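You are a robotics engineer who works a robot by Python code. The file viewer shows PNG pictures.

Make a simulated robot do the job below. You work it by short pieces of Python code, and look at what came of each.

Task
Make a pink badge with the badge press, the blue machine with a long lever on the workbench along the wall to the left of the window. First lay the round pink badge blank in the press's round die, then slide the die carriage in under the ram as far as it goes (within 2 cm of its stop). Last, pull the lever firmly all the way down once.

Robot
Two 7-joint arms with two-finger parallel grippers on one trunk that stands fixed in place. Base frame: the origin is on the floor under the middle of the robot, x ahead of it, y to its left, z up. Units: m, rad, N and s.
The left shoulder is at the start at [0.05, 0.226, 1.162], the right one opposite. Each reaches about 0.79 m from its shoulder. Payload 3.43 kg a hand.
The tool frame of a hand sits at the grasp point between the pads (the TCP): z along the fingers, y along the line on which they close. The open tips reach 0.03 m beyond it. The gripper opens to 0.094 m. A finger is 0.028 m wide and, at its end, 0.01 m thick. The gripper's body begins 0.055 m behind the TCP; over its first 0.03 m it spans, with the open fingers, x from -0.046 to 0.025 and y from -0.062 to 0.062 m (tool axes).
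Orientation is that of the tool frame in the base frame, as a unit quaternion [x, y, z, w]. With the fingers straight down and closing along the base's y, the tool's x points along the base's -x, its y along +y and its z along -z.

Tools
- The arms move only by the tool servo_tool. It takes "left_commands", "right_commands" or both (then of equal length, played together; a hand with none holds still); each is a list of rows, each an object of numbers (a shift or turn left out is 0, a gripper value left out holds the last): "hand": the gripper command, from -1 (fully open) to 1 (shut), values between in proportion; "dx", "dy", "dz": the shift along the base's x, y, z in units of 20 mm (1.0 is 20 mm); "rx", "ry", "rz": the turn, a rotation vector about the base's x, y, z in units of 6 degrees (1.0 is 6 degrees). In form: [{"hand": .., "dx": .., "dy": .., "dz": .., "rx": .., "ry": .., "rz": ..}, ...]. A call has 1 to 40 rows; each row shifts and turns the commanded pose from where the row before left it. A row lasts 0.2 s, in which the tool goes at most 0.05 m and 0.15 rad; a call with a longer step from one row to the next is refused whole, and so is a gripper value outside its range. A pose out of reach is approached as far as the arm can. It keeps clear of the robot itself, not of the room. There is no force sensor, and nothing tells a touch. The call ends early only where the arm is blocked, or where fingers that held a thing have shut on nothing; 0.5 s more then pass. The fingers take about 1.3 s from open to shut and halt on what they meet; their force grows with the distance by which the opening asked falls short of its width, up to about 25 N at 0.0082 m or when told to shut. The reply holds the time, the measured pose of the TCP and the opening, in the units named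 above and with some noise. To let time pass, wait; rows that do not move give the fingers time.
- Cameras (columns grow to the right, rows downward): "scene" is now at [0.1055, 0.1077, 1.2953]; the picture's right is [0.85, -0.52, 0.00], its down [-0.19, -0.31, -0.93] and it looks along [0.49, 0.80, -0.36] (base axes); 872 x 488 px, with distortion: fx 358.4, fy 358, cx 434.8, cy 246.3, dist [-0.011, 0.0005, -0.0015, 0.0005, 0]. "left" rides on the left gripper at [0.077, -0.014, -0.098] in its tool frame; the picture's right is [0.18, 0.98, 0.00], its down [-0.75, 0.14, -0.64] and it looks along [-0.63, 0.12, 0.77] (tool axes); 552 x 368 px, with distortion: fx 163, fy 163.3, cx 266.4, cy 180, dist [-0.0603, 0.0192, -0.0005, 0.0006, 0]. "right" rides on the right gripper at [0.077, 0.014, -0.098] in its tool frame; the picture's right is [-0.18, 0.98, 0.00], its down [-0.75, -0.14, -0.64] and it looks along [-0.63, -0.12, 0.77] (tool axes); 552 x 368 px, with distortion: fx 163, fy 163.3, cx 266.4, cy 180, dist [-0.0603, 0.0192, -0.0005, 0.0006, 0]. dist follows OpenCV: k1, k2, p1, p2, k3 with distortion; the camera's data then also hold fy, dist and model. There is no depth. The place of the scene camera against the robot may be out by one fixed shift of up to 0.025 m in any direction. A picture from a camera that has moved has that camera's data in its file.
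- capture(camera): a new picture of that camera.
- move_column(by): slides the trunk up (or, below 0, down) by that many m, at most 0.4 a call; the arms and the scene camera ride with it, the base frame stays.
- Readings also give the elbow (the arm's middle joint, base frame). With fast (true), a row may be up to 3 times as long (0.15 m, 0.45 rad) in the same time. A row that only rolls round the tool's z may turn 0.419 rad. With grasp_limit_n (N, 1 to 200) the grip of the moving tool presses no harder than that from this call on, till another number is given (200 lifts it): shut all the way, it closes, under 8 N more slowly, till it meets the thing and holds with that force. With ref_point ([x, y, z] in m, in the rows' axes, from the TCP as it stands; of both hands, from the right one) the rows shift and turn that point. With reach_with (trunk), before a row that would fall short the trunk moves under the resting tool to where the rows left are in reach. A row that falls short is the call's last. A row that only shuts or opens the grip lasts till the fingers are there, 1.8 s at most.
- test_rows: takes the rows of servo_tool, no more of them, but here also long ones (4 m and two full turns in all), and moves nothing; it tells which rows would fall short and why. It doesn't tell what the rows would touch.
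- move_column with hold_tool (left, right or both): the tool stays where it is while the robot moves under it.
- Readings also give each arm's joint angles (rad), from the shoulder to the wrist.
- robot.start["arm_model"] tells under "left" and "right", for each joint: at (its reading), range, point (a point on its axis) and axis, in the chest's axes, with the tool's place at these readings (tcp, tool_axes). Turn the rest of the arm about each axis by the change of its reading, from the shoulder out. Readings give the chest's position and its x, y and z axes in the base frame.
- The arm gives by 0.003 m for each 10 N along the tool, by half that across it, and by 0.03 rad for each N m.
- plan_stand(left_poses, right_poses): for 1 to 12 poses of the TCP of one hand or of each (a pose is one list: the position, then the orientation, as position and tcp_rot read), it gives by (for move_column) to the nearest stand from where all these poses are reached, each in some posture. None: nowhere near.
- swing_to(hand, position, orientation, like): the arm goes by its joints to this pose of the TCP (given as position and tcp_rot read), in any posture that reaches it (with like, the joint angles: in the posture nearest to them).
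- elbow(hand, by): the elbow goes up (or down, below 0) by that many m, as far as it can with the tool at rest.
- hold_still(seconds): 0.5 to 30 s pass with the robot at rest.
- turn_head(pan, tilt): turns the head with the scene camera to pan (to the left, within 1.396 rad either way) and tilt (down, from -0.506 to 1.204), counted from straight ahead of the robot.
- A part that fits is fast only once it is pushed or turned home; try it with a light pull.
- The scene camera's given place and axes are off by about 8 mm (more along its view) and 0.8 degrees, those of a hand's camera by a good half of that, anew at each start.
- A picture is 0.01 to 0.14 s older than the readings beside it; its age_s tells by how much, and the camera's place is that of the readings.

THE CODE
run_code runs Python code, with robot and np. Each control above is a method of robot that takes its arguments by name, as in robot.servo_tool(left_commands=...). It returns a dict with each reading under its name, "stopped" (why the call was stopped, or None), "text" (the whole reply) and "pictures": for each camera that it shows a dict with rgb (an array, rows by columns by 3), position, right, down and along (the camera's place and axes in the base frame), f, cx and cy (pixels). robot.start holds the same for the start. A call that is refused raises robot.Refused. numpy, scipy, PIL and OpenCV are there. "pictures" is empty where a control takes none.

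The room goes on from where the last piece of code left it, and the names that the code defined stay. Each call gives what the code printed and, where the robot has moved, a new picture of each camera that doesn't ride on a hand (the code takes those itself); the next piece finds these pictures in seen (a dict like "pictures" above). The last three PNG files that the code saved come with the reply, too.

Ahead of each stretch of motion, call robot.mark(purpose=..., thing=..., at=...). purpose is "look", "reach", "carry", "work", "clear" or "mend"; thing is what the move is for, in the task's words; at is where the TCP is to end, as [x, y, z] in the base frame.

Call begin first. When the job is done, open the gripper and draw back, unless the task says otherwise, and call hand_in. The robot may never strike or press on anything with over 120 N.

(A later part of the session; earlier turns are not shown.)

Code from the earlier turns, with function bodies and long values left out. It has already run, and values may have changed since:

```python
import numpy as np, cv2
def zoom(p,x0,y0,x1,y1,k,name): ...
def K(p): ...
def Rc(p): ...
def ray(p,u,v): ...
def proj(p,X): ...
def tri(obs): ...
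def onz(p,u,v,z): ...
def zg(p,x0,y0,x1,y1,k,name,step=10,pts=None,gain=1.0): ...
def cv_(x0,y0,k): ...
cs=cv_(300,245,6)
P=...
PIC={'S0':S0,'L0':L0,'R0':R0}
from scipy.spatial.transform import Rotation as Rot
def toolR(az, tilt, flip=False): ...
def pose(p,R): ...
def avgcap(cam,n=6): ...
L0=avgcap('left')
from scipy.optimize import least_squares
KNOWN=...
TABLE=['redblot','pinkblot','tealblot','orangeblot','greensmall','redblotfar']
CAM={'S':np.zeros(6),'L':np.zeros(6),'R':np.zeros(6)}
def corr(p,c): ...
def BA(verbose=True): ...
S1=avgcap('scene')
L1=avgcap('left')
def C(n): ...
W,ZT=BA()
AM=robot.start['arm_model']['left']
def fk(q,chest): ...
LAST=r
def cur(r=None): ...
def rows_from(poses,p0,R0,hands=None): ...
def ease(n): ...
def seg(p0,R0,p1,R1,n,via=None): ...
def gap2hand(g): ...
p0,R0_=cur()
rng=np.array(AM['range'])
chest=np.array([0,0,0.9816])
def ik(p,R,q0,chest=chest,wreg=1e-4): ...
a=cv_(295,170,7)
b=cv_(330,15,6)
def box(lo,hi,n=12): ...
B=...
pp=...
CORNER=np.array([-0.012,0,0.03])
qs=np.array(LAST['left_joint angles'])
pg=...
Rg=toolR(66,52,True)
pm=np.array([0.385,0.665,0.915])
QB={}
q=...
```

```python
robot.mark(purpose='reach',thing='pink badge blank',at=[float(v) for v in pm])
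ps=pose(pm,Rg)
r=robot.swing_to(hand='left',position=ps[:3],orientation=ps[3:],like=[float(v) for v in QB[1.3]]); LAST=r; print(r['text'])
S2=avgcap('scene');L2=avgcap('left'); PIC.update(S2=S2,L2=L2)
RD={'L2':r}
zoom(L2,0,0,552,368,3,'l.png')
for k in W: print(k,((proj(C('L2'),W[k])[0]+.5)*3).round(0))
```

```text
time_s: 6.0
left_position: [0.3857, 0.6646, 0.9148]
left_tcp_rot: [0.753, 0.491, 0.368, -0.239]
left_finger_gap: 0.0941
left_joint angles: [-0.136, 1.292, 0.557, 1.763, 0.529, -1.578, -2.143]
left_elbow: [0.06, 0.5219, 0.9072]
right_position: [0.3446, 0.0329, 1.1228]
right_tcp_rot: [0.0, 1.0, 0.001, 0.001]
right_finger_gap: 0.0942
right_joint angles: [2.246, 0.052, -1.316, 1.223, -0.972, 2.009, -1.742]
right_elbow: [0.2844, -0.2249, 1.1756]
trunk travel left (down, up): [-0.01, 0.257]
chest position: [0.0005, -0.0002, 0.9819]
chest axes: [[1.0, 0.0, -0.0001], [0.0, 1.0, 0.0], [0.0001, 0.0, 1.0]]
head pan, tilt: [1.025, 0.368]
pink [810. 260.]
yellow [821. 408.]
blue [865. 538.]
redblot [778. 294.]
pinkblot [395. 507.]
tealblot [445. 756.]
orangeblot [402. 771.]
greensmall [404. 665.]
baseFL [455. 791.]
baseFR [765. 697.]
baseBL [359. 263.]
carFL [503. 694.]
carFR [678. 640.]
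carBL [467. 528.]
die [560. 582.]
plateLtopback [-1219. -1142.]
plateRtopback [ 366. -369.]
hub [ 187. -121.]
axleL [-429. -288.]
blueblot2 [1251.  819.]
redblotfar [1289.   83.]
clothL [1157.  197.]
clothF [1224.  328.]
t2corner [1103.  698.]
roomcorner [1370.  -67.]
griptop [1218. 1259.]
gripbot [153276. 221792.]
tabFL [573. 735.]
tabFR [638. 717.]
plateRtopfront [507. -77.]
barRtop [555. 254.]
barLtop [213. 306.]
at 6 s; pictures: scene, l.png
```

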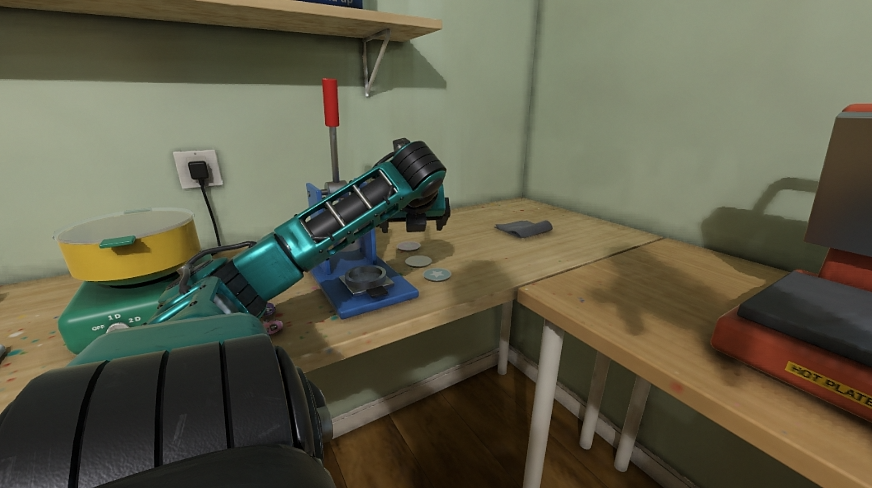

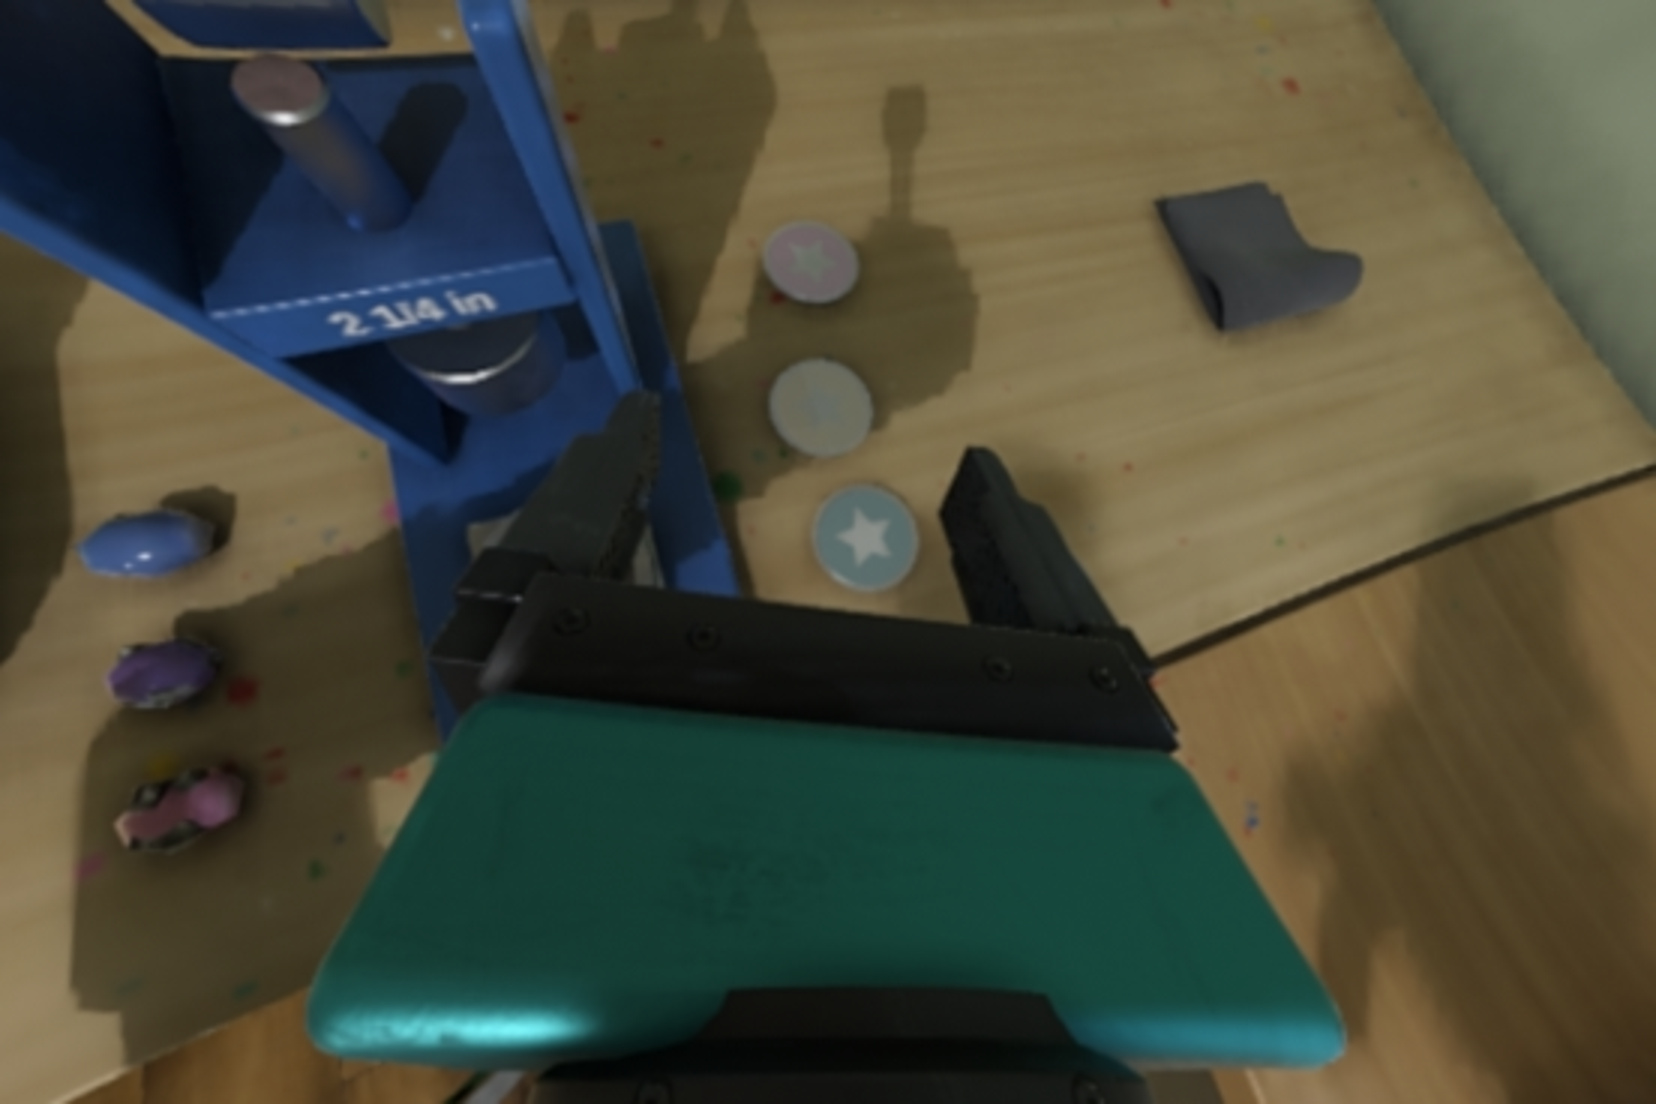

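```python
a=cv_(0,0,3)
for k,v in {'pink':(811,261),'yellow':(821,408),'blue':(865,537),'redblot':(778,297),'orangeblot':(401,774),'greensmall':(404,668),'blueblot2':(1251,821),'redblotfar':(1290,86),'clothL':(1155,201),'clothF':(1223,331),'barRtop':(556,258),'barLtop':(208,313),'carBL':(468,527)}.items(): P[k].append(('L2',*a(*v)))
P['red2']=[('L2',*a(353,772)),('S1',*cv_(295,170,7)(101,1068)),('L1',*cv_(330,15,6)(436,53))]; TABLE.append('red2')
P['t2corner']=P['t2corner'][:2]
W,ZT=BA(False); print(ZT,CAM)
for k in ('pink','yellow','blue','die','hub','griptop','gripbot','carFL','carFR','tabFL','tabFR'): print(k,W[k].round(4))
Rg=toolR(66,52,True); pg=np.array([*W['pink'][:2],ZT+0.001])-Rg@CORNER; pp=pg+np.array([-0.002,-0.005,0.028])
CP,CR=pm.copy(),Rg.copy()
ps=seg(CP,CR,pp,Rg,10,via=[[0.445,0.77,0.89]])
print(pg,robot.test_rows(left_commands=rows_from(ps+seg(pp,Rg,pg-[0,0,0.005],Rg,4),CP,CR))['text'])
zg(L2,235,65,325,205,8,'a.png',gain=1.8)
```

```text
0.7790252505577792 {'S': array([-0.00625195,  0.0120176 , -0.02095621, -0.00443067, -0.00388439, -0.0002911 ]), 'L': array([-0.00171408,  0.0032154 , -0.00745035, -0.00665999, -0.00142853,  0.00361183]), 'R': array([ 0.00477829, -0.00014822,  0.00230726,  0.00055055, -0.00312274, -0.00832993])}
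pink [0.4655 0.8467 0.7863]
yellow [0.4405 0.7493 0.7871]
blue [0.4413 0.6705 0.786 ]
die [0.2908 0.6842 0.8183]
hub [0.2912 0.8187 0.952 ]
griptop [0.2903 0.7961 1.1596]
gripbot [0.2913 0.8094 1.0791]
carFL [0.2523 0.6452 0.8051]
carFR [0.332  0.6454 0.8049]
tabFL [0.2776 0.6191 0.8063]
tabFR [0.3063 0.618  0.8069]
[0.4589241  0.8318205  0.80795122] every row is in reach
at 6 s; pictures: scene, a.png
```

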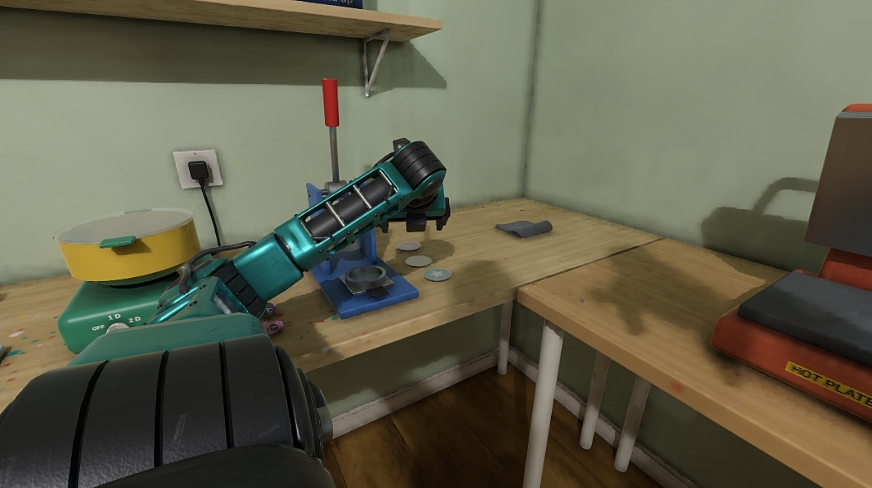

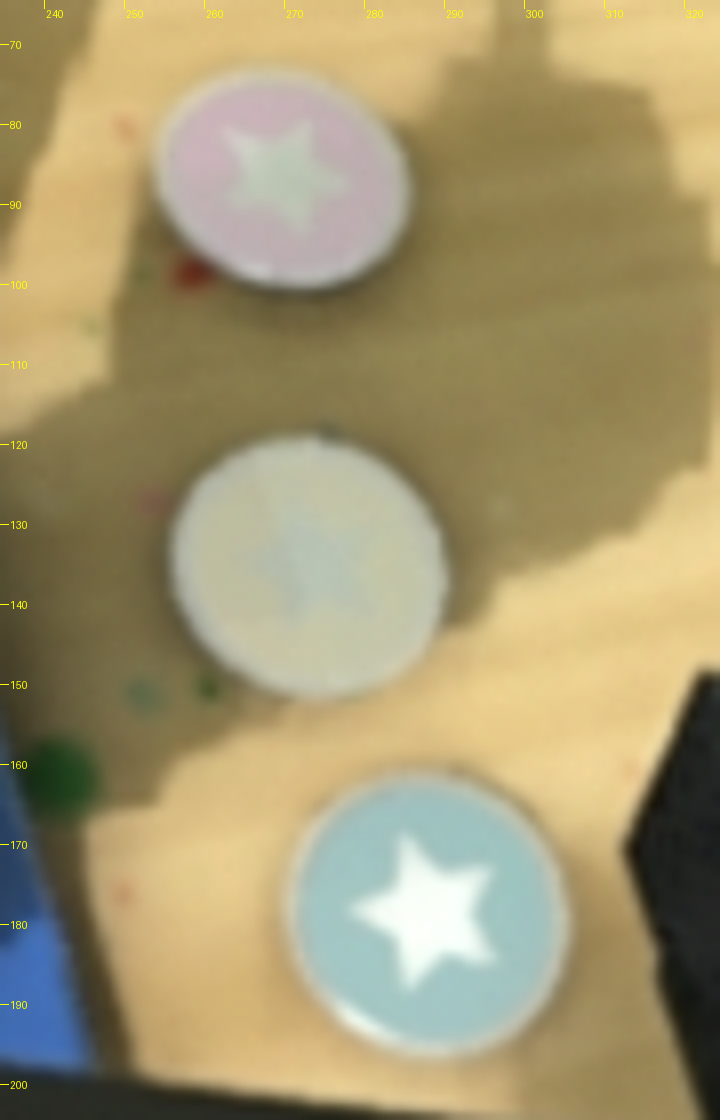

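```python
def go(ps,hands=None,**kw):
    global CP,CR,LAST
    r=robot.servo_tool(left_commands=rows_from(ps,CP,CR,hands),**kw); LAST=r
    CP,CR=ps[-1][0].copy(),ps[-1][1].copy()
    p,R=cur(r)
    print('stopped',r['stopped'],'| t',r['time_s'],'| pos',p,'err',(p-CP).round(4),'rot err',Rot.from_matrix(R@CR.T).as_rotvec().round(4),'gap',r['left_finger_gap'])
    print('  q',r['left_joint angles'],'elbow',r['left_elbow'],'chest',r['chest position'])
    if r['stopped']: print(r['text'])
    return r
robot.mark(purpose='reach',thing='pink badge blank',at=[float(v) for v in pg])
r=go(ps,[gap2hand(0.078)]*len(ps))
S3=avgcap('scene');L3=avgcap('left'); PIC.update(S3=S3,L3=L3); RD['L3']=r
zoom(L3,0,0,552,368,3,'l.png')
zg(L3,190,90,350,215,8,'a.png',gain=1.8)
for k in W: print(k,((proj(C('L3'),W[k])[0]+.5)*3).round(0),end='; ')
```

```text
stopped None | t 8.4 | pos [0.4587 0.825  0.8356] err [ 0.0018 -0.0018 -0.0004] rot err [-0.0015 -0.0026  0.0023] gap 0.078
  q [-1.161, 2.011, 0.45, 0.658, 1.555, -0.565, -2.182] elbow [0.1822, 0.4994, 1.0232] chest [0.0005, -0.0001, 0.982]
pink [788. 488.]; yellow [802. 769.]; blue [875. 999.]; redblot [734. 548.]; pinkblot [ -93. 1103.]; tealblot [-602. 2542.]; orangeblot [-1170.  3155.]; greensmall [-437. 1851.]; baseFL [-1281.  3895.]; baseFR [ 683. 1499.]; baseBL [-92. 559.]; carFL [-364. 2360.]; carFR [ 499. 1438.]; carBL [  -3. 1254.]; die [ 142. 1523.]; plateLtopback [46506. -1349.]; plateRtopback [94290. 19417.]; hub [1191182. -182469.]; axleL [327106. -60824.]; blueblot2 [1863. 1874.]; redblotfar [1470.  145.]; clothL [1298.  338.]; clothF [1409.  545.]; t2corner [1281. 1242.]; roomcorner [1612.  -87.]; griptop [1023.  536.]; gripbot [1196.  523.]; tabFL [-101. 2495.]; tabFR [ 273. 2016.]; barRtop [-14359.  14016.]; barLtop [-96802895.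  56022424.]; red2 [-1831.  3685.];
at 8 s; pictures: scene, l.png, a.png
```

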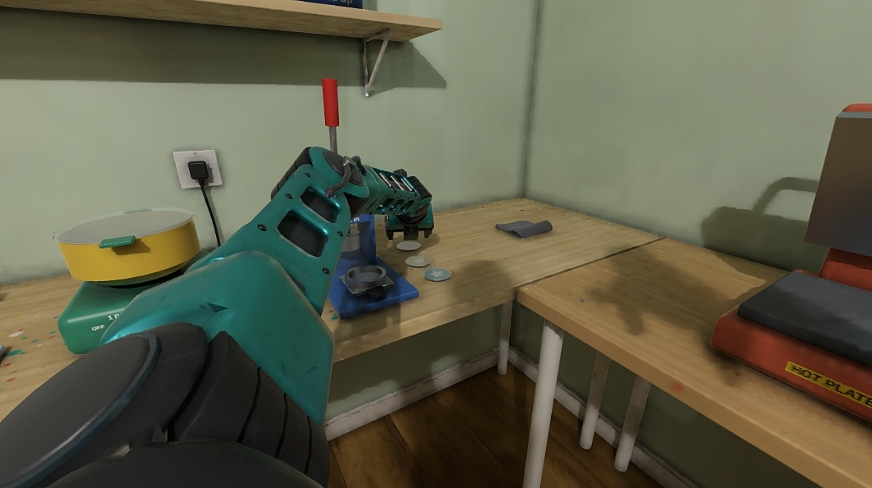

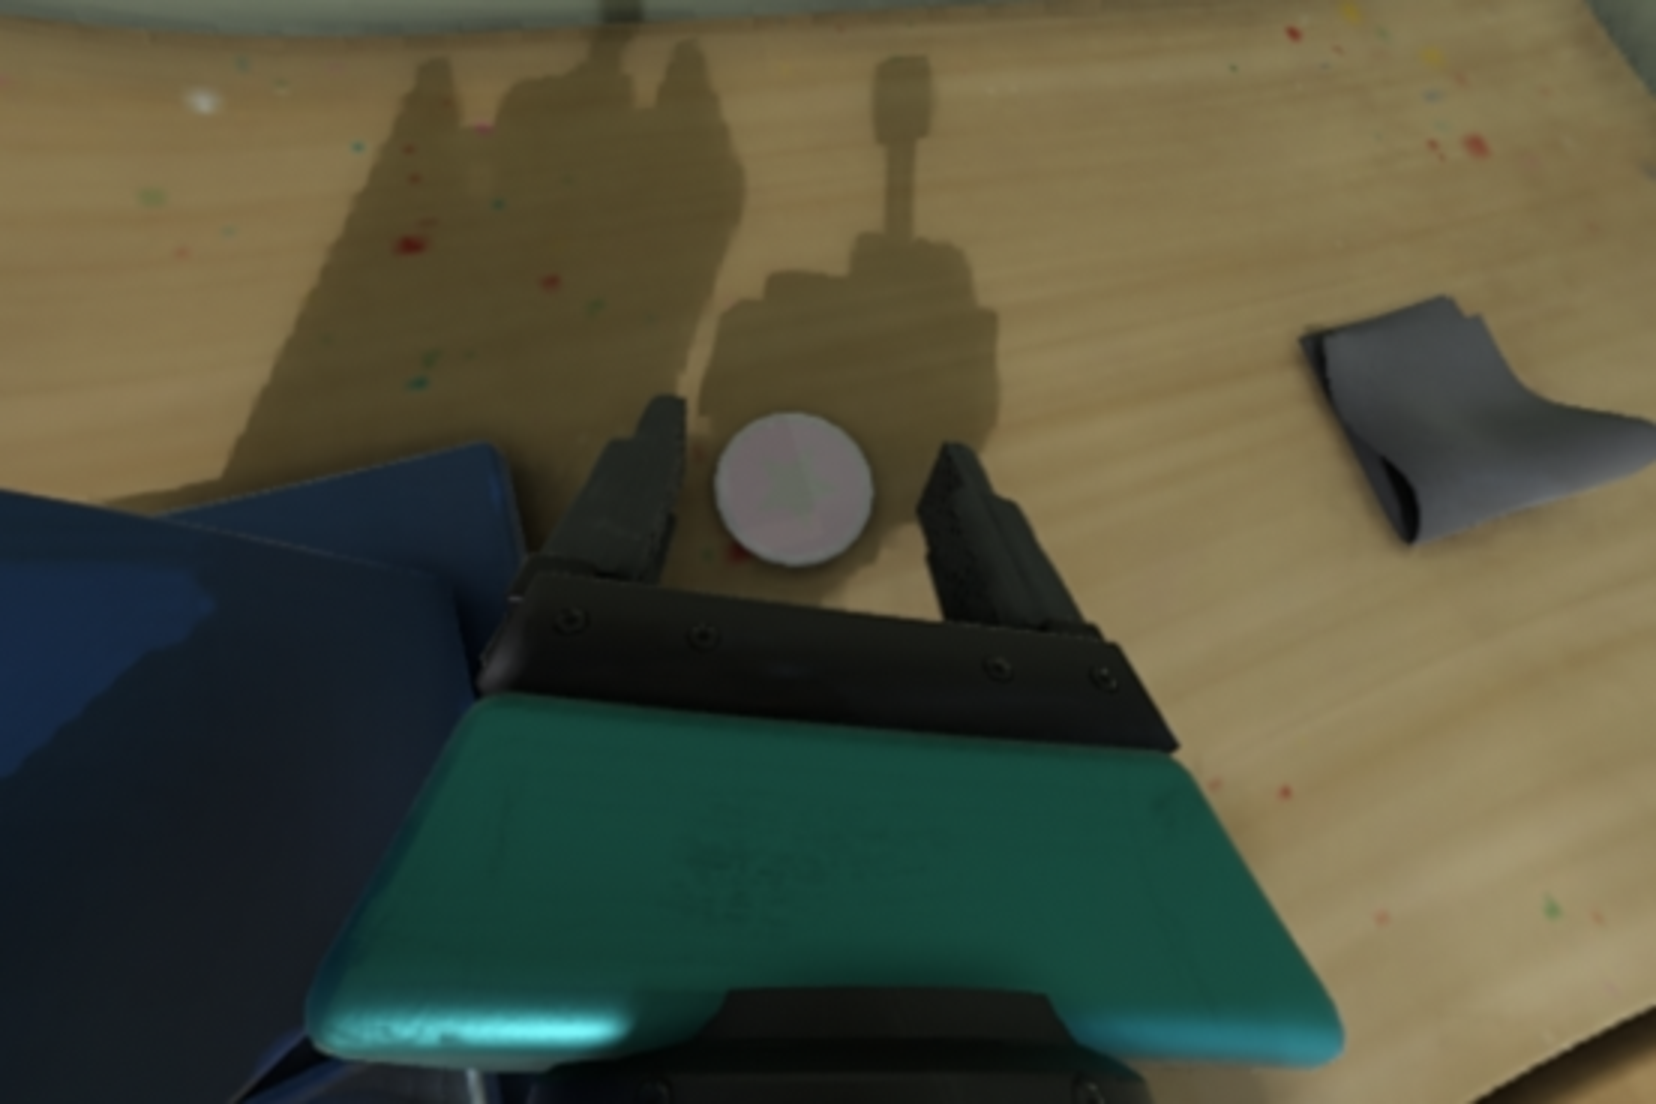

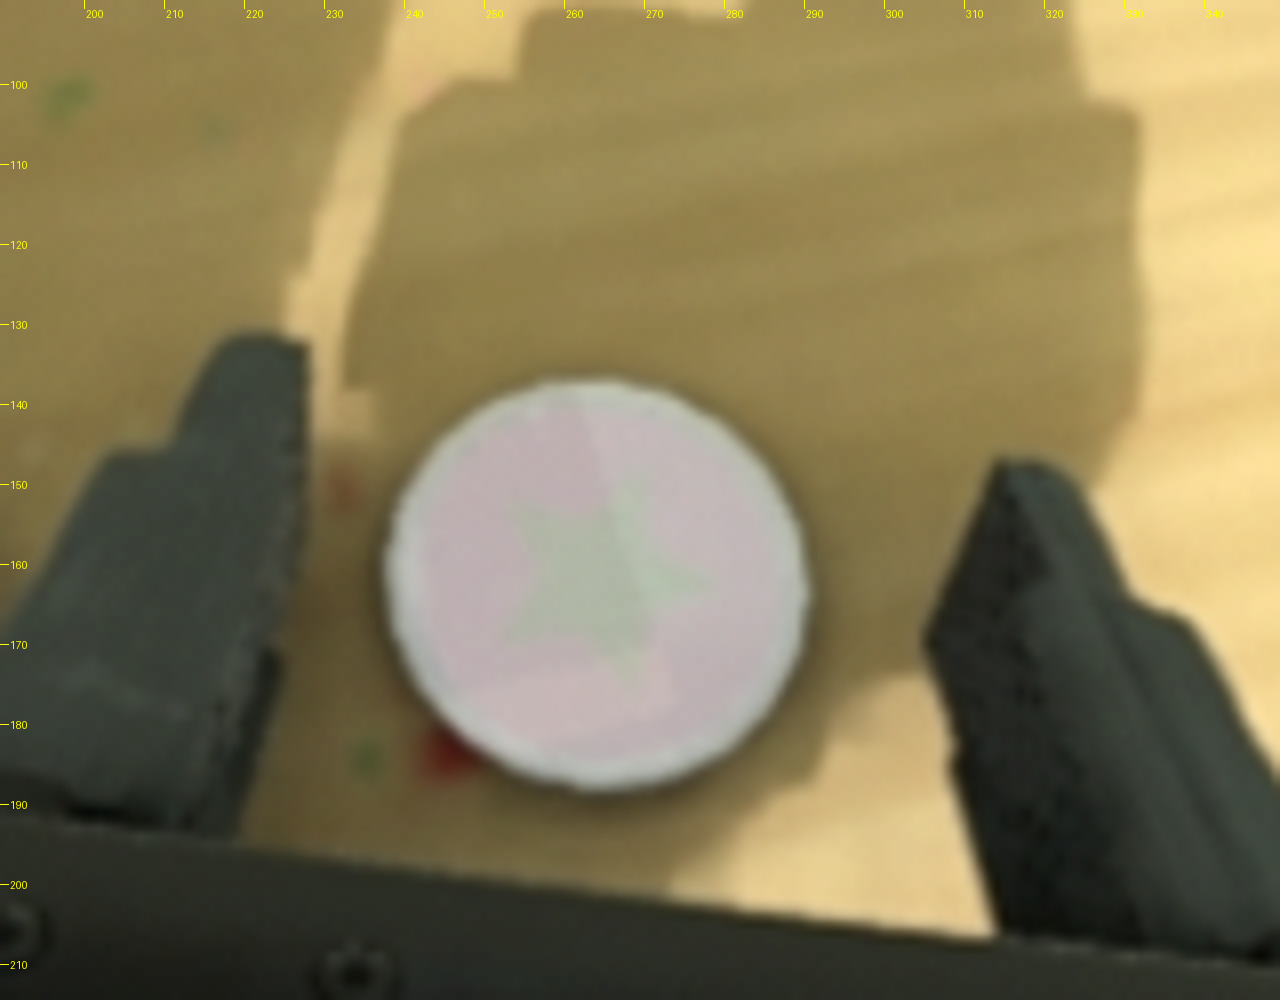

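```python
a=cv_(0,0,3); z3=cv_(190,90,8)
P['pink'].append(('L3',*z3(597,584)))
for k,v in {'redblotfar':(1477,146),'clothL':(1300,340),'clothF':(1411,544)}.items(): P[k].append(('L3',*a(*v)))
for i,(u,v) in enumerate([((572,117),(410,245)),((657,143),(550,282)),((446,33),(202,101)),((1128,467),(1285,792)),((1280,541),(1552,908)),((1184,541),(1381,917))]):
    P['b%d'%i]=[('L2',*a(*u)),('L3',*a(*v))]; TABLE.append('b%d'%i)
s4=cv_(470,225,4)
P['b3'].append(('S0',*s4(124,393)));P['b4'].append(('S0',*s4(324,408)));P['b5'].append(('S0',*s4(208,429)))
z2=cv_(235,65,8)
P['b6']=[('L2',*z2(126,130)),('L3',*z3(343,490)),('S0',*cv_(385,290,14)(158,258))];TABLE.append('b6')
g=cv_(415,55,7); c=cv_(140,115,5)
SCR=[(g(131,184),c(1141,556)),(g(197,170),c(963,541)),(g(372,151),c(472,487)),(g(457,144),c(252,461))]
TIPS=[(z3(997,459),1,0.039),(z3(923,638),-1,0.039),(z3(310,344),1,-0.039),(z3(307,530),-1,-0.039),(z2(699,670),1,0.047),(z2(622,848),-1,0.047),(c(400,83),1,-0.047)]
T0p=np.array([0.3273,0.4105,1.2545]);T0R=Rot.from_quat([0,1,-0.0008,0]).as_matrix()
# nominal hand camera in the tool frame
RD['L0']=robot.start
ts=[];Rs=[]
for n,r_ in RD.items():
    p,R=cur(r_); ts.append(R.T@(PIC[n]['position']-p)); Rs.append(R.T@Rc(PIC[n]))
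print(np.round(ts,4))
LT=dict(L0); LT['position']=np.mean(ts,0); LT['right'],LT['down'],LT['along']=Rot.from_matrix(Rs).mean().as_matrix().T
def BA2(show=()):
    names=list(P); pics=[k for k in PIC if any(o[0]==k for v in P.values() for o in v)]
    X0=[tri([(C(a),u,w) for a,u,w in P[k]])[0] for k in names]
    n0=25+6*len(pics)
    x0=np.concatenate([CAM['S'],CAM['L'],CAM['R'],[0.779],[0.025,-0.065,0.04,0.02,0.012,0.0005],np.zeros(6*len(pics)),np.ravel(X0)])
    def build(x):
        Cc={'S':x[:6],'L':x[6:12],'R':x[12:18]}
        return Cc,{k:corr(corr(PIC[k],Cc[k[0]]),x[25+6*i:31+6*i]) for i,k in enumerate(pics)}
    def res(x):
        Cc,Q=build(x); zt=x[18]; sx,sz,y1,y2,tw,tb=x[19:25]; X=x[n0:].reshape(-1,3)
        r=[Cc['S'][:3]/0.014,Cc['S'][3:]/0.01,Cc['L'][:3]/[0.004,0.004,0.006],Cc['L'][3:]/0.006,Cc['R'][:3]/[0.004,0.004,0.006],Cc['R'][3:]/0.006,[(tw-0.012)/0.002,(tb-0.0005)/0.0007,(sx-0.025)/0.001]]
        for i,k in enumerate(pics): r.append(x[25+6*i:31+6*i]/(np.array([.0004]*3+[.001]*3)*(0.5 if k[0]=='S' else 1)))
        UV={k:proj(q,X) for k,q in Q.items()}
        for i,k in enumerate(names):
            for a,u,w in P[k]: r.append((UV[a][i]-[u,w])/0.35)
            if k in TABLE: r.append([(X[i,2]-zt)/0.0002])
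        for a,u,w,Y,s in KNOWN: r.append((proj(Q[a],Y)[0]-[u,w])/0.8)
        lt=corr(LT,Cc['L']); S=np.array([[sx,y,sz] for y in (y1,y2,-y2,-y1)])
        r.append(((proj(Q['S0'],T0p+S@T0R.T)-[s[0] for s in SCR])/0.4).ravel()); r.append(((proj(lt,S)-[s[1] for s in SCR])/0.7).ravel())
        T=np.array([[s*tw,y+np.sign(y)*tb,0.03] for _,s,y in TIPS]); r.append(((proj(lt,T)-[t[0] for t in TIPS])/1.0).ravel())
        return np.concatenate(r)
    s=least_squares(res,x0,loss='soft_l1',f_scale=2,x_scale=0.01,max_nfev=30)
    x=s.x; Cc,Q=build(x); CAM.update(Cc); sd=np.sqrt(np.diag(np.linalg.inv(s.jac.T@s.jac)))
    W={k:x[n0+3*i:n0+3+3*i] for i,k in enumerate(names)}
    print('cost',s.cost,len(s.fun)-len(x),'table',x[18].round(4),sd[18].round(4),x[19:25].round(4)); print(s.fun[-30:].round(1))
    for i,k in enumerate('SL'): print(k,CAM[k].round(4),sd[6*i:6*i+6].round(4))
    for i,k in enumerate(names):
        if k in show: print(k,W[k].round(4),sd[n0+3*i:n0+3+3*i].round(4),[(a,*np.round(proj(Q[a],W[k])[0]-[u,w],1).tolist()) for a,u,w in P[k]])
    return W,x[18],Q
W,ZT,Q=BA2(('pink','yellow','blue','die','hub','griptop','gripbot','carFL','carFR'))
ch=np.array([0,0,0.972])
for az,t in ((66,52),(64,54),(63,55),(62,55),(62,57)):
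    Rg=toolR(az,t,True); pg=np.array([*W['pink'][:2],ZT+0.001])-Rg@CORNER
    qa,e=ik(pg,Rg,np.array(LAST['left_joint angles']),chest=ch); print(az,t,qa.round(3),round(e,4),robot.test_rows(left_commands=rows_from(seg(CP,CR,pg,Rg,4),CP,CR))['text'])
```

```text
[[ 0.077  -0.017  -0.0988]
 [ 0.077  -0.0151 -0.099 ]
 [ 0.0768 -0.0133 -0.098 ]]
cost 78.93696355694385 223 table 0.7802 0.0009 [ 0.0241 -0.0644  0.0397  0.0217  0.0132  0.001 ]
[ 0.6 -1.3 -0.3  1.   0.2  0.3 -0.2 -0.8 -0.3 -0.2  0.1 -0.7  0.2  0.  -0.6  0.1 -0.3  0.   0.  -0.2  0.2  0.4 -0.3  2.  -0.1  0.  -0.1 -0.4 -0.1  0.4]
S [-0.009   0.0114 -0.0226 -0.0046  0.0007  0.0044] [0.0009 0.0009 0.0012 0.0014 0.0014 0.0015]
L [-0.0027  0.0037 -0.0081 -0.0037 -0.0027  0.009 ] [0.0002 0.0004 0.0009 0.0011 0.001  0.0018]
pink [0.4662 0.8463 0.787 ] [0.0006 0.0008 0.0012] [('S0', 0.0, 0.0), ('L0', 0.1, 0.2), ('R0', -0.2, -0.2), ('S1', -0.2, -0.1), ('L1', 0.0, 0.3), ('L2', 0.1, 0.1), ('L3', -0.0, -0.0)]
yellow [0.4406 0.7489 0.7876] [0.0007 0.001  0.0013] [('S0', -0.0, 0.0), ('L0', 0.2, 0.1), ('R0', -0.3, -0.2), ('S1', -0.3, -0.1), ('L1', 0.3, 0.2), ('L2', 0.2, 0.1)]
blue [0.441  0.67   0.7864] [0.0007 0.0008 0.0012] [('S0', -0.2, 0.1), ('L0', 0.2, 0.2), ('R0', -0.2, 0.1), ('S1', -0.3, 0.0), ('L1', 0.4, 0.1), ('L2', 0.3, 0.2)]
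carFL [0.2518 0.6455 0.8062] [0.0007 0.0013 0.0014] [('S0', 0.2, 0.4), ('L0', -0.3, 0.1), ('S1', -0.2, -0.1), ('L1', 0.4, 0.1)]
carFR [0.3317 0.6453 0.8057] [0.0007 0.0013 0.0014] [('S0', -0.1, 0.2), ('L0', -0.1, -0.1), ('R0', -0.1, 0.2), ('S1', -0.1, -0.2), ('L1', 0.2, 0.1)]
die [0.2906 0.6843 0.8194] [0.0007 0.0015 0.0015] [('S0', -0.3, 0.2), ('L0', -0.5, 0.3), ('S1', -0.3, -0.2), ('L1', -0.0, 0.2)]
hub [0.2924 0.8189 0.9532] [0.0009 0.002  0.0013] [('S0', -0.0, 0.0), ('L0', 0.2, -0.2), ('S1', 0.3, 0.0)]
griptop [0.2921 0.7957 1.161 ] [0.0008 0.0016 0.001 ] [('S0', -0.2, 0.0), ('L0', -0.1, 0.1), ('S1', -0.2, -0.1)]
gripbot [0.2928 0.8092 1.0804] [0.0008 0.0017 0.0011] [('S0', -0.3, -0.3), ('L0', -0.2, 0.1), ('S1', -0.1, 0.1)]
66 52 [-1.132  2.132  0.     0.664  1.989 -0.398 -2.211] 0.008 left hand would fall short: row 2, 3, 4 (row 2: joint 1 at its end (1 is at the shoulder); short by 0.004 m and 0.0 rad; another posture of the arm reaches the last pose; with reach_with the robot looks for a place from which the rows are in reach)
64 54 [-1.132  2.121  0.     0.682  1.918 -0.344 -2.168] 0.004 left hand would fall short: row 3, 4 (row 3: joint 1 at its end (1 is at the shoulder); short by 0.005 m and 0.0 rad; another posture of the arm reaches the last pose; with reach_with the robot looks for a place from which the rows are in reach)
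63 55 [-1.132  2.115  0.     0.69   1.875 -0.317 -2.139] 0.0021 left hand would fall short: row 4 (row 4: joint 1 at its end (1 is at the shoulder); short by 0.005 m and 0.017 rad; another posture of the arm reaches the last pose; with reach_with the robot looks for a place from which the rows are in reach)
62 55 [-1.132  2.11   0.     0.687  1.911 -0.303 -2.187] 0.0014 left hand would fall short: row 4 (row 4: joint 1 at its end (1 is at the shoulder); short by 0.004 m and 0.017 rad; another posture of the arm reaches the last pose; with reach_with the robot looks for a place from which the rows are in reach)
62 57 [-1.131  2.061  0.126  0.717  1.581 -0.325 -1.985] 0.0 every row is in reach
at 8 s; pictures: scene
```

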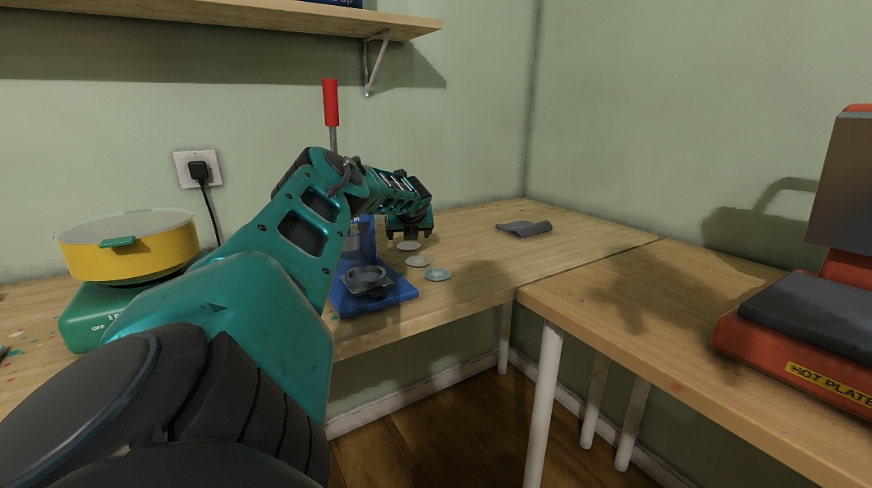

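```python
s=robot.capture(camera='left'); print(s.keys(), s['pictures']['left']['position'],L3['position'])
CORNER=np.array([-0.0125,0,0.03])
Rg=toolR(62,56,True); pg=np.array([*W['pink'][:2],ZT+0.0008])-Rg@CORNER
robot.mark(purpose='reach',thing='pink badge blank',at=[float(v) for v in pg])
r=robot.move_column(by=-0.0098); LAST=r; print(r['text'])
L4=avgcap('left');PIC['L4']=L4;RD['L4']=r
p,R=cur(r); print(R.T@(L4['position']-p))
CP=CP+[0,0,-0.0098]; print(CP,p-CP)
for dz in (0,0.002,0.004,0.006):
    print(robot.test_rows(left_commands=rows_from(seg(CP,CR,pg-[0,0,dz],Rg,4),CP,CR))['text'])
zg(L4,190,90,350,215,8,'a.png',gain=1.8,pts=proj(C('L4'),W['pink']))
```

```text
dict_keys(['stopped', 'text', 'taken', 'pictures']) [0.4322 0.8033 0.9572] [0.4322 0.8033 0.9572]
time_s: 9.2
left_position: [0.4577, 0.8246, 0.8274]
left_tcp_rot: [0.752, 0.491, 0.369, -0.239]
left_finger_gap: 0.078
left_joint angles: [-1.154, 2.009, 0.45, 0.661, 1.548, -0.571, -2.18]
left_elbow: [0.181, 0.4989, 1.0109]
right_position: [0.3448, 0.0328, 1.1125]
right_tcp_rot: [0.0, 1.0, 0.001, 0.001]
right_finger_gap: 0.0942
right_joint angles: [2.25, 0.051, -1.318, 1.22, -0.97, 2.011, -1.744]
right_elbow: [0.2855, -0.2231, 1.1648]
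trunk travel left (down, up): [0.0, 0.267]
chest position: [-0.0001, -0.0004, 0.9715]
chest axes: [[1.0, 0.0, 0.0], [0.0, 1.0, 0.0001], [0.0, -0.0001, 1.0]]
head pan, tilt: [1.025, 0.368]
[ 0.07672614 -0.01490538 -0.09675262]
[0.4569241  0.8268205  0.82615122] [ 0.0007759  -0.0022205   0.00124878]
every row is in reach
every row is in reach
every row is in reach
every row is in reach
at 9 s; pictures: scene, a.png
```

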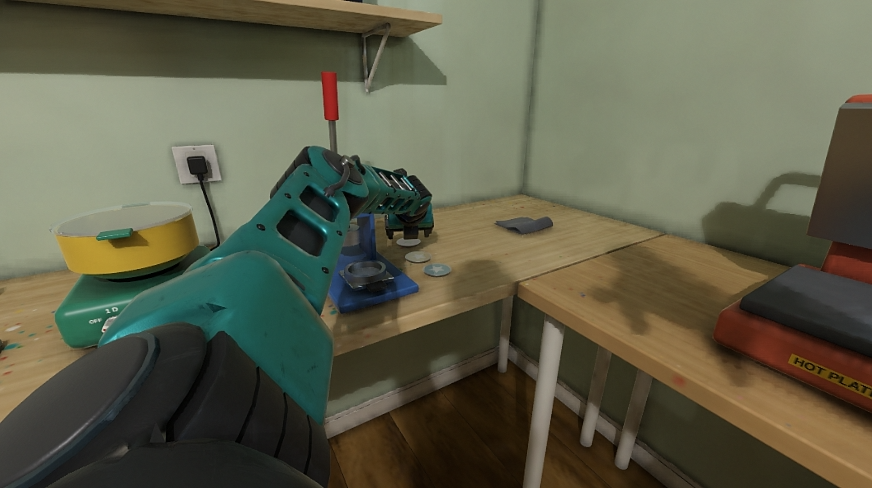

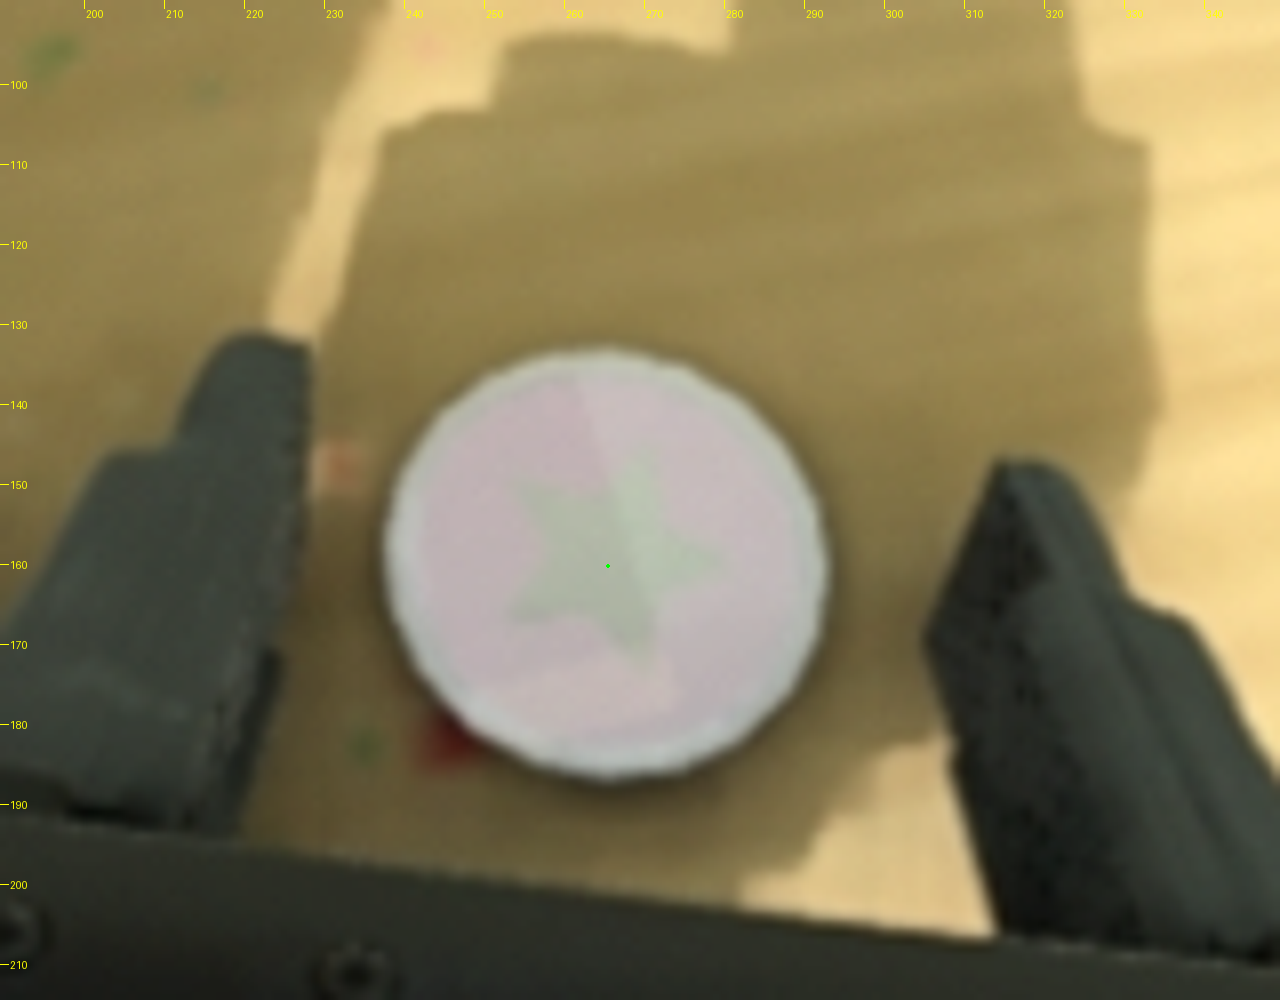

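```python
LT['position']=np.array([0.077,-0.014,-0.098])
P['pink'].append(('L4',*z3(607,562))); P['b6'].append(('L4',*z3(340,465)))
W,ZT,Q=BA2(('pink','die','hub','griptop','gripbot'))
def tcp_cam(pic):
    R=Rc(pic)@Rc(LT).T; return np.array(pic['position'])-R@LT['position'],R
pg=np.array([*W['pink'][:2],ZT+0.0008])-Rg@CORNER
pt,Rt=tcp_cam(L4); print('true',pt,'cmd',CP,'goal',pg,Rot.from_matrix(Rt@CR.T).as_rotvec())
r=go(seg(CP,CR,pg+[0,0,0.004],Rg,4))
L5=avgcap('left');PIC['L5']=L5
pt,Rt=tcp_cam(L5); print('true',pt,'corner',pt+Rt@CORNER,'pink',W['pink'],ZT,Rot.from_matrix(Rt@CR.T).as_rotvec())
zg(L5,190,90,350,215,8,'a.png',gain=1.8,pts=proj(C('L5'),np.array([W['pink'],pt+Rt@(CORNER+[0,.039,0]),pt+Rt@(CORNER-[0,.039,0])])))
S5=avgcap('scene'); zg(S5,360,195,460,285,10,'b.png',gain=1.8)
```

```text
cost 83.12368137693758 227 table 0.7809 0.0009 [ 0.0243 -0.0649  0.0397  0.0217  0.0132  0.0011]
[ 0.8 -1.1 -0.2  1.1  0.   0.3 -0.5 -0.8 -0.4 -0.  -0.  -0.6  0.  -0.  -0.8 -0.  -0.4  0.  -0.1 -0.3  0.1  0.4 -0.4  1.9 -0.3  0.  -0.3 -0.4 -0.2  0.3]
S [-0.0089  0.0117 -0.0238 -0.0037 -0.0001  0.0045] [0.0009 0.0009 0.0012 0.0014 0.0014 0.0015]
L [-0.0038  0.0042 -0.0091 -0.0031 -0.0018  0.0082] [0.0002 0.0004 0.0009 0.0011 0.001  0.0018]
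pink [0.4651 0.8463 0.7875] [0.0006 0.0006 0.0012] [('S0', -0.0, 0.1), ('L0', 0.1, 0.2), ('R0', -0.1, -0.3), ('S1', -0.3, 0.0), ('L1', 0.1, 0.3), ('L2', 0.0, 0.0), ('L3', -0.0, -0.1), ('L4', 0.1, 0.1)]
die [0.2897 0.6839 0.82  ] [0.0007 0.0015 0.0015] [('S0', -0.3, 0.2), ('L0', -0.5, 0.3), ('S1', -0.3, -0.2), ('L1', -0.0, 0.2)]
hub [0.2914 0.8185 0.954 ] [0.0009 0.002  0.0014] [('S0', -0.0, 0.0), ('L0', 0.2, -0.2), ('S1', 0.3, 0.0)]
griptop [0.2913 0.7955 1.1618] [0.0008 0.0016 0.001 ] [('S0', -0.1, -0.1), ('L0', -0.1, 0.1), ('S1', -0.2, -0.0)]
gripbot [0.2919 0.8089 1.0812] [0.0008 0.0017 0.0011] [('S0', -0.3, -0.4), ('L0', -0.2, 0.1), ('S1', -0.1, 0.1)]
true [0.45696113 0.82552704 0.82633219] cmd [0.4569241  0.8268205  0.82615122] goal [0.45674593 0.83051466 0.80885537] [ 0.00027525 -0.00151666  0.00187783]
stopped None | t 10.4 | pos [0.4582 0.8285 0.8133] err [ 0.0015 -0.002   0.0004] rot err [-0.0001 -0.0011 -0.0022] gap 0.078
  q [-1.155, 1.979, 0.398, 0.717, 1.428, -0.435, -2.072] elbow [0.1773, 0.5036, 1.0063] chest [-0.0001, -0.0004, 0.9716]
true [0.45805165 0.82829198 0.81533883] corner [0.4664109  0.84409146 0.78819569] pink [0.46514066 0.84630283 0.78753072] 0.7809166148655354 [0.00028815 0.00106563 0.00041505]
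at 10 s; pictures: scene, a.png, b.png
```

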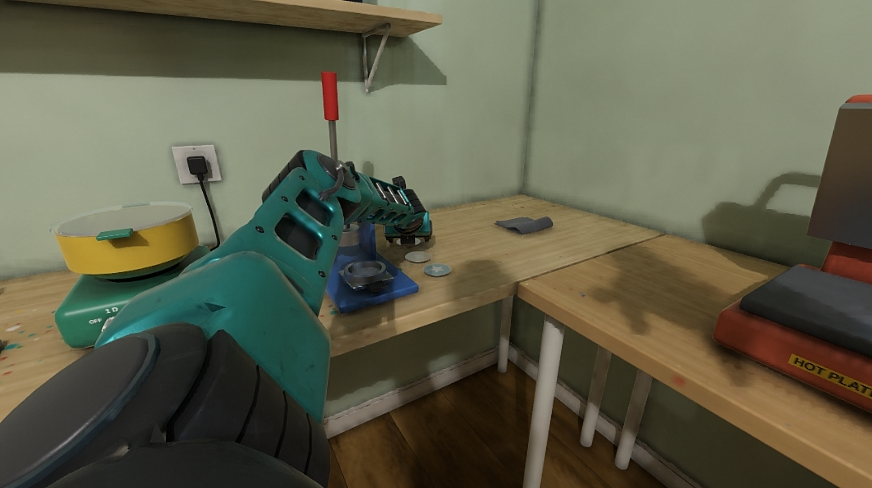

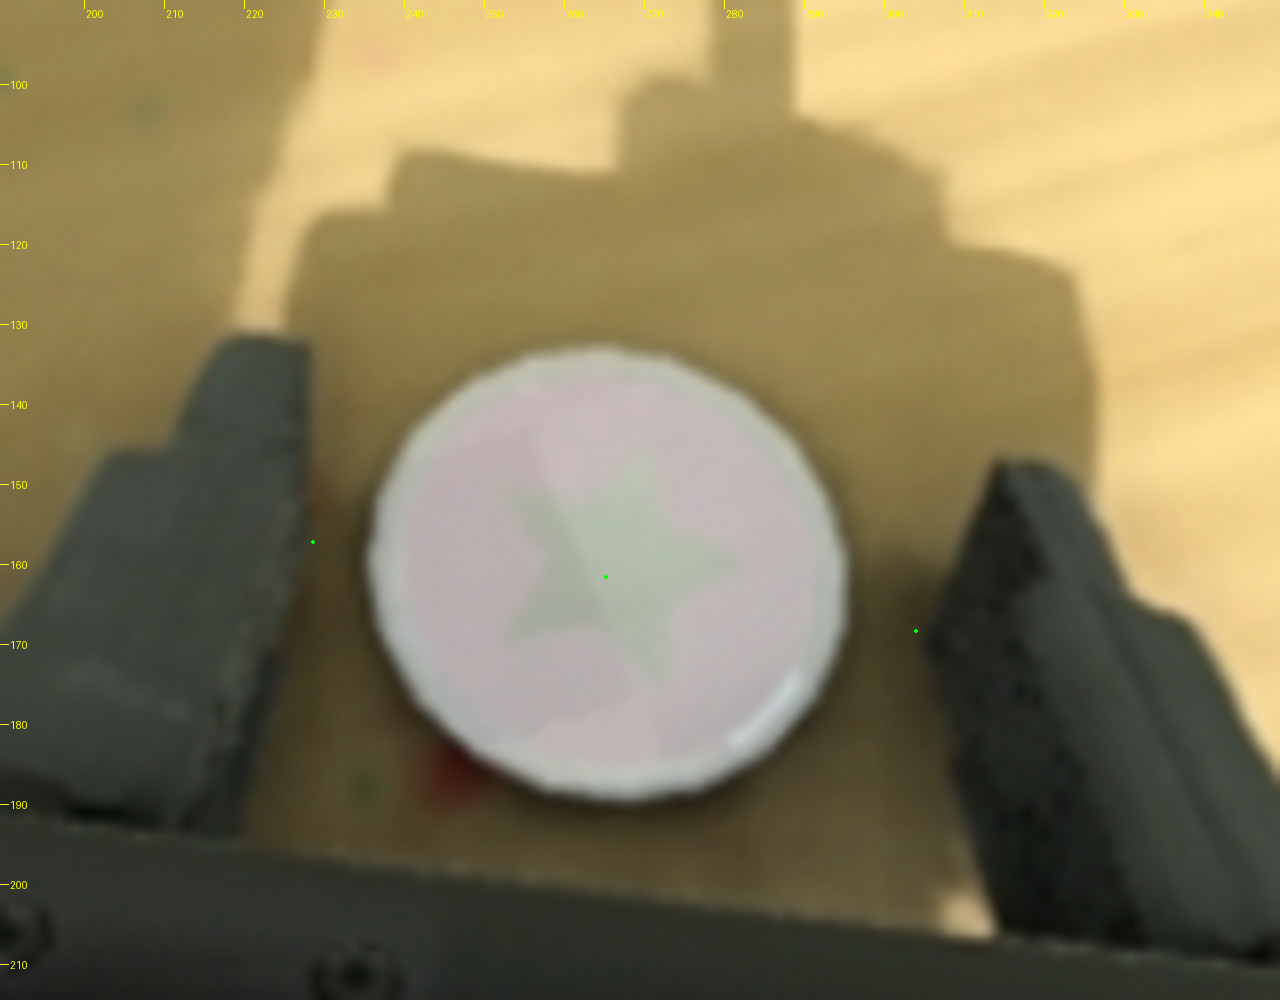

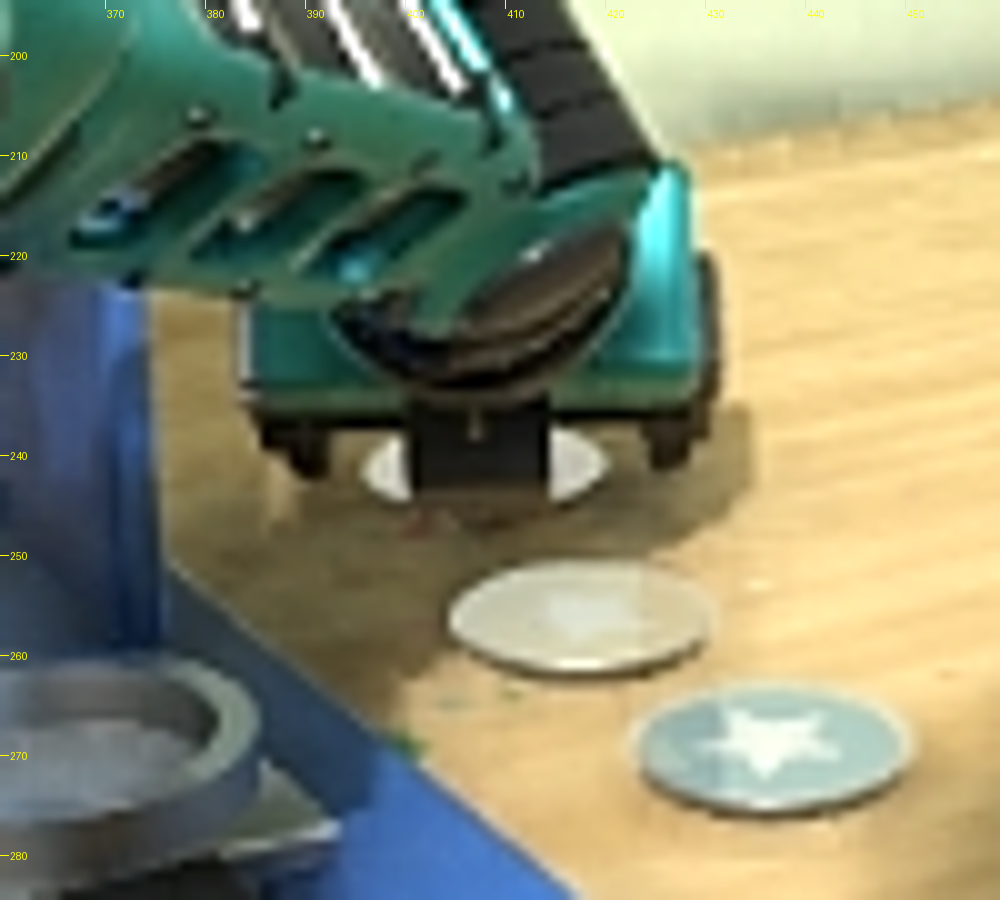

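```python
from scipy.ndimage import map_coordinates, gaussian_filter1d
def edge_circle(pic,img,c,r,span=0.003,sign=-1,angs=None,N=np.eye(3)):
    out=[]
    for a in (np.radians(np.arange(0,360,6)) if angs is None else np.radians(angs)):
        rr=np.linspace(r-span,r+span,61); d=N@np.array([np.cos(a),np.sin(a),0]); uv=proj(pic,c+rr[:,None]*d)
        v=map_coordinates(img,[uv[:,1],uv[:,0]],order=3); g=np.gradient(gaussian_filter1d(v,2,mode='nearest')); g=np.abs(g) if sign==0 else sign*g
        i=np.argmax(g[2:-2])+2; out.append(uv[i])
    return np.array(out)
def fit_on_z(pic,uv,z):
    X=np.array([onz(pic,u,v,z) for u,v in uv])[:,:2]
    s=least_squares(lambda x:np.linalg.norm(X-x[:2],axis=1)-x[2],[*X.mean(0),0.03],loss='cauchy',f_scale=0.0003); return s.x,np.median(np.abs(s.fun))
for n in ('L2','L3','L4','L5'):
    pic=C(n); img=pic['rgb'][:,:,2].astype(float)
    uv=edge_circle(pic,img,W['pink'],0.029)
    print(n,[ (z,fit_on_z(pic,uv,z)[0].round(5)) for z in (0.784,0.787)],tcp_cam(PIC[n])[0].round(4))
PIC['S5']=S5; s5=cv_(360,195,10)
for n,uv in (('tipL',s5(312,478)),('tipR',s5(668,470)),('blank',s5(485,467))):
    o,d=ray(C('S5'),*uv); h=np.array([np.cos(np.radians(62)),np.sin(np.radians(62)),0]); ref=W['pink'] if n=='blank' else pt+Rt@CORNER
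    print(n,(o+d*((ref-o)@h)/(d@h)).round(4))
print([ (k,((proj(C('S5'),W[k])[0]-[360,195]+.5)*10).round(0)) for k in ('pink','yellow','blue','redblot')])
print(fk(LAST['left_joint angles'],np.array(LAST['chest position']))[0])
```

```text
L2 [(0.784, array([0.46633, 0.85031, 0.03076])), (0.787, array([0.465  , 0.84787, 0.03041]))] [0.3829 0.6653 0.9154]
L3 [(0.784, array([0.46715, 0.84745, 0.03092])), (0.787, array([0.46646, 0.84665, 0.03041]))] [0.4574 0.8247 0.8362]
L4 [(0.784, array([0.4667 , 0.84836, 0.03083])), (0.787, array([0.46597, 0.8475 , 0.03029]))] [0.457  0.8255 0.8263]
L5 [(0.784, array([0.46748, 0.8485 , 0.03112])), (0.787, array([0.46659, 0.84752, 0.03053]))] [0.4581 0.8283 0.8153]
tipL [0.4267 0.8652 0.7862]
tipR [0.5055 0.8233 0.786 ]
blank [0.4656 0.8461 0.7875]
[('pink', array([483., 467.])), ('yellow', array([582., 612.])), ('blue', array([766., 741.])), ('redblot', array([422., 531.]))]
[0.45745379 0.82807268 0.81283967]
at 10 s; pictures: none, as the robot has not moved
```

```python
tgt=CP+np.array([0.0003,0.0038,-0.0046])
ps=seg(CP,CR,tgt,CR,2)
t=robot.test_rows(left_commands=rows_from(ps,CP,CR))['text'];print(t)
if 'every' in t:
    r=go(ps)
    L6=avgcap('left');PIC['L6']=L6
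    pt,Rt=tcp_cam(L6); print('true',pt,'corner',pt+Rt@CORNER)
    pic=C('L6'); uv=edge_circle(pic,pic['rgb'][:,:,2].astype(float),np.array([0.4662,0.8472,0.787]),0.030); print(fit_on_z(pic,uv,0.787))
    zg(L6,190,90,350,215,8,'a.png',gain=1.8,pts=np.vstack([uv,proj(pic,np.array([pt+Rt@(CORNER+[0,y,0]) for y in (-.039,0,.039)]))]))
    S6=avgcap('scene'); PIC['S6']=S6; zg(S6,360,195,460,285,10,'b.png',gain=1.8)
```

```text
every row is in reach
stopped None | t 11.1 | pos [0.4579 0.8317 0.808 ] err [ 0.0009 -0.0026 -0.0003] rot err [-0.0019 -0.0001 -0.0002] gap 0.078
  q [-1.157, 2.049, 0.185, 0.682, 1.662, -0.347, -2.103] elbow [0.1896, 0.4931, 1.0127] chest [-0.0008, 0.0006, 0.9722]
true [0.45657901 0.83260606 0.80955524] corner [0.46492571 0.84833949 0.78236992]
(array([0.46618553, 0.84808333, 0.03060799]), np.float64(9.65755219060789e-05))
at 11 s; pictures: scene, a.png, b.png
```

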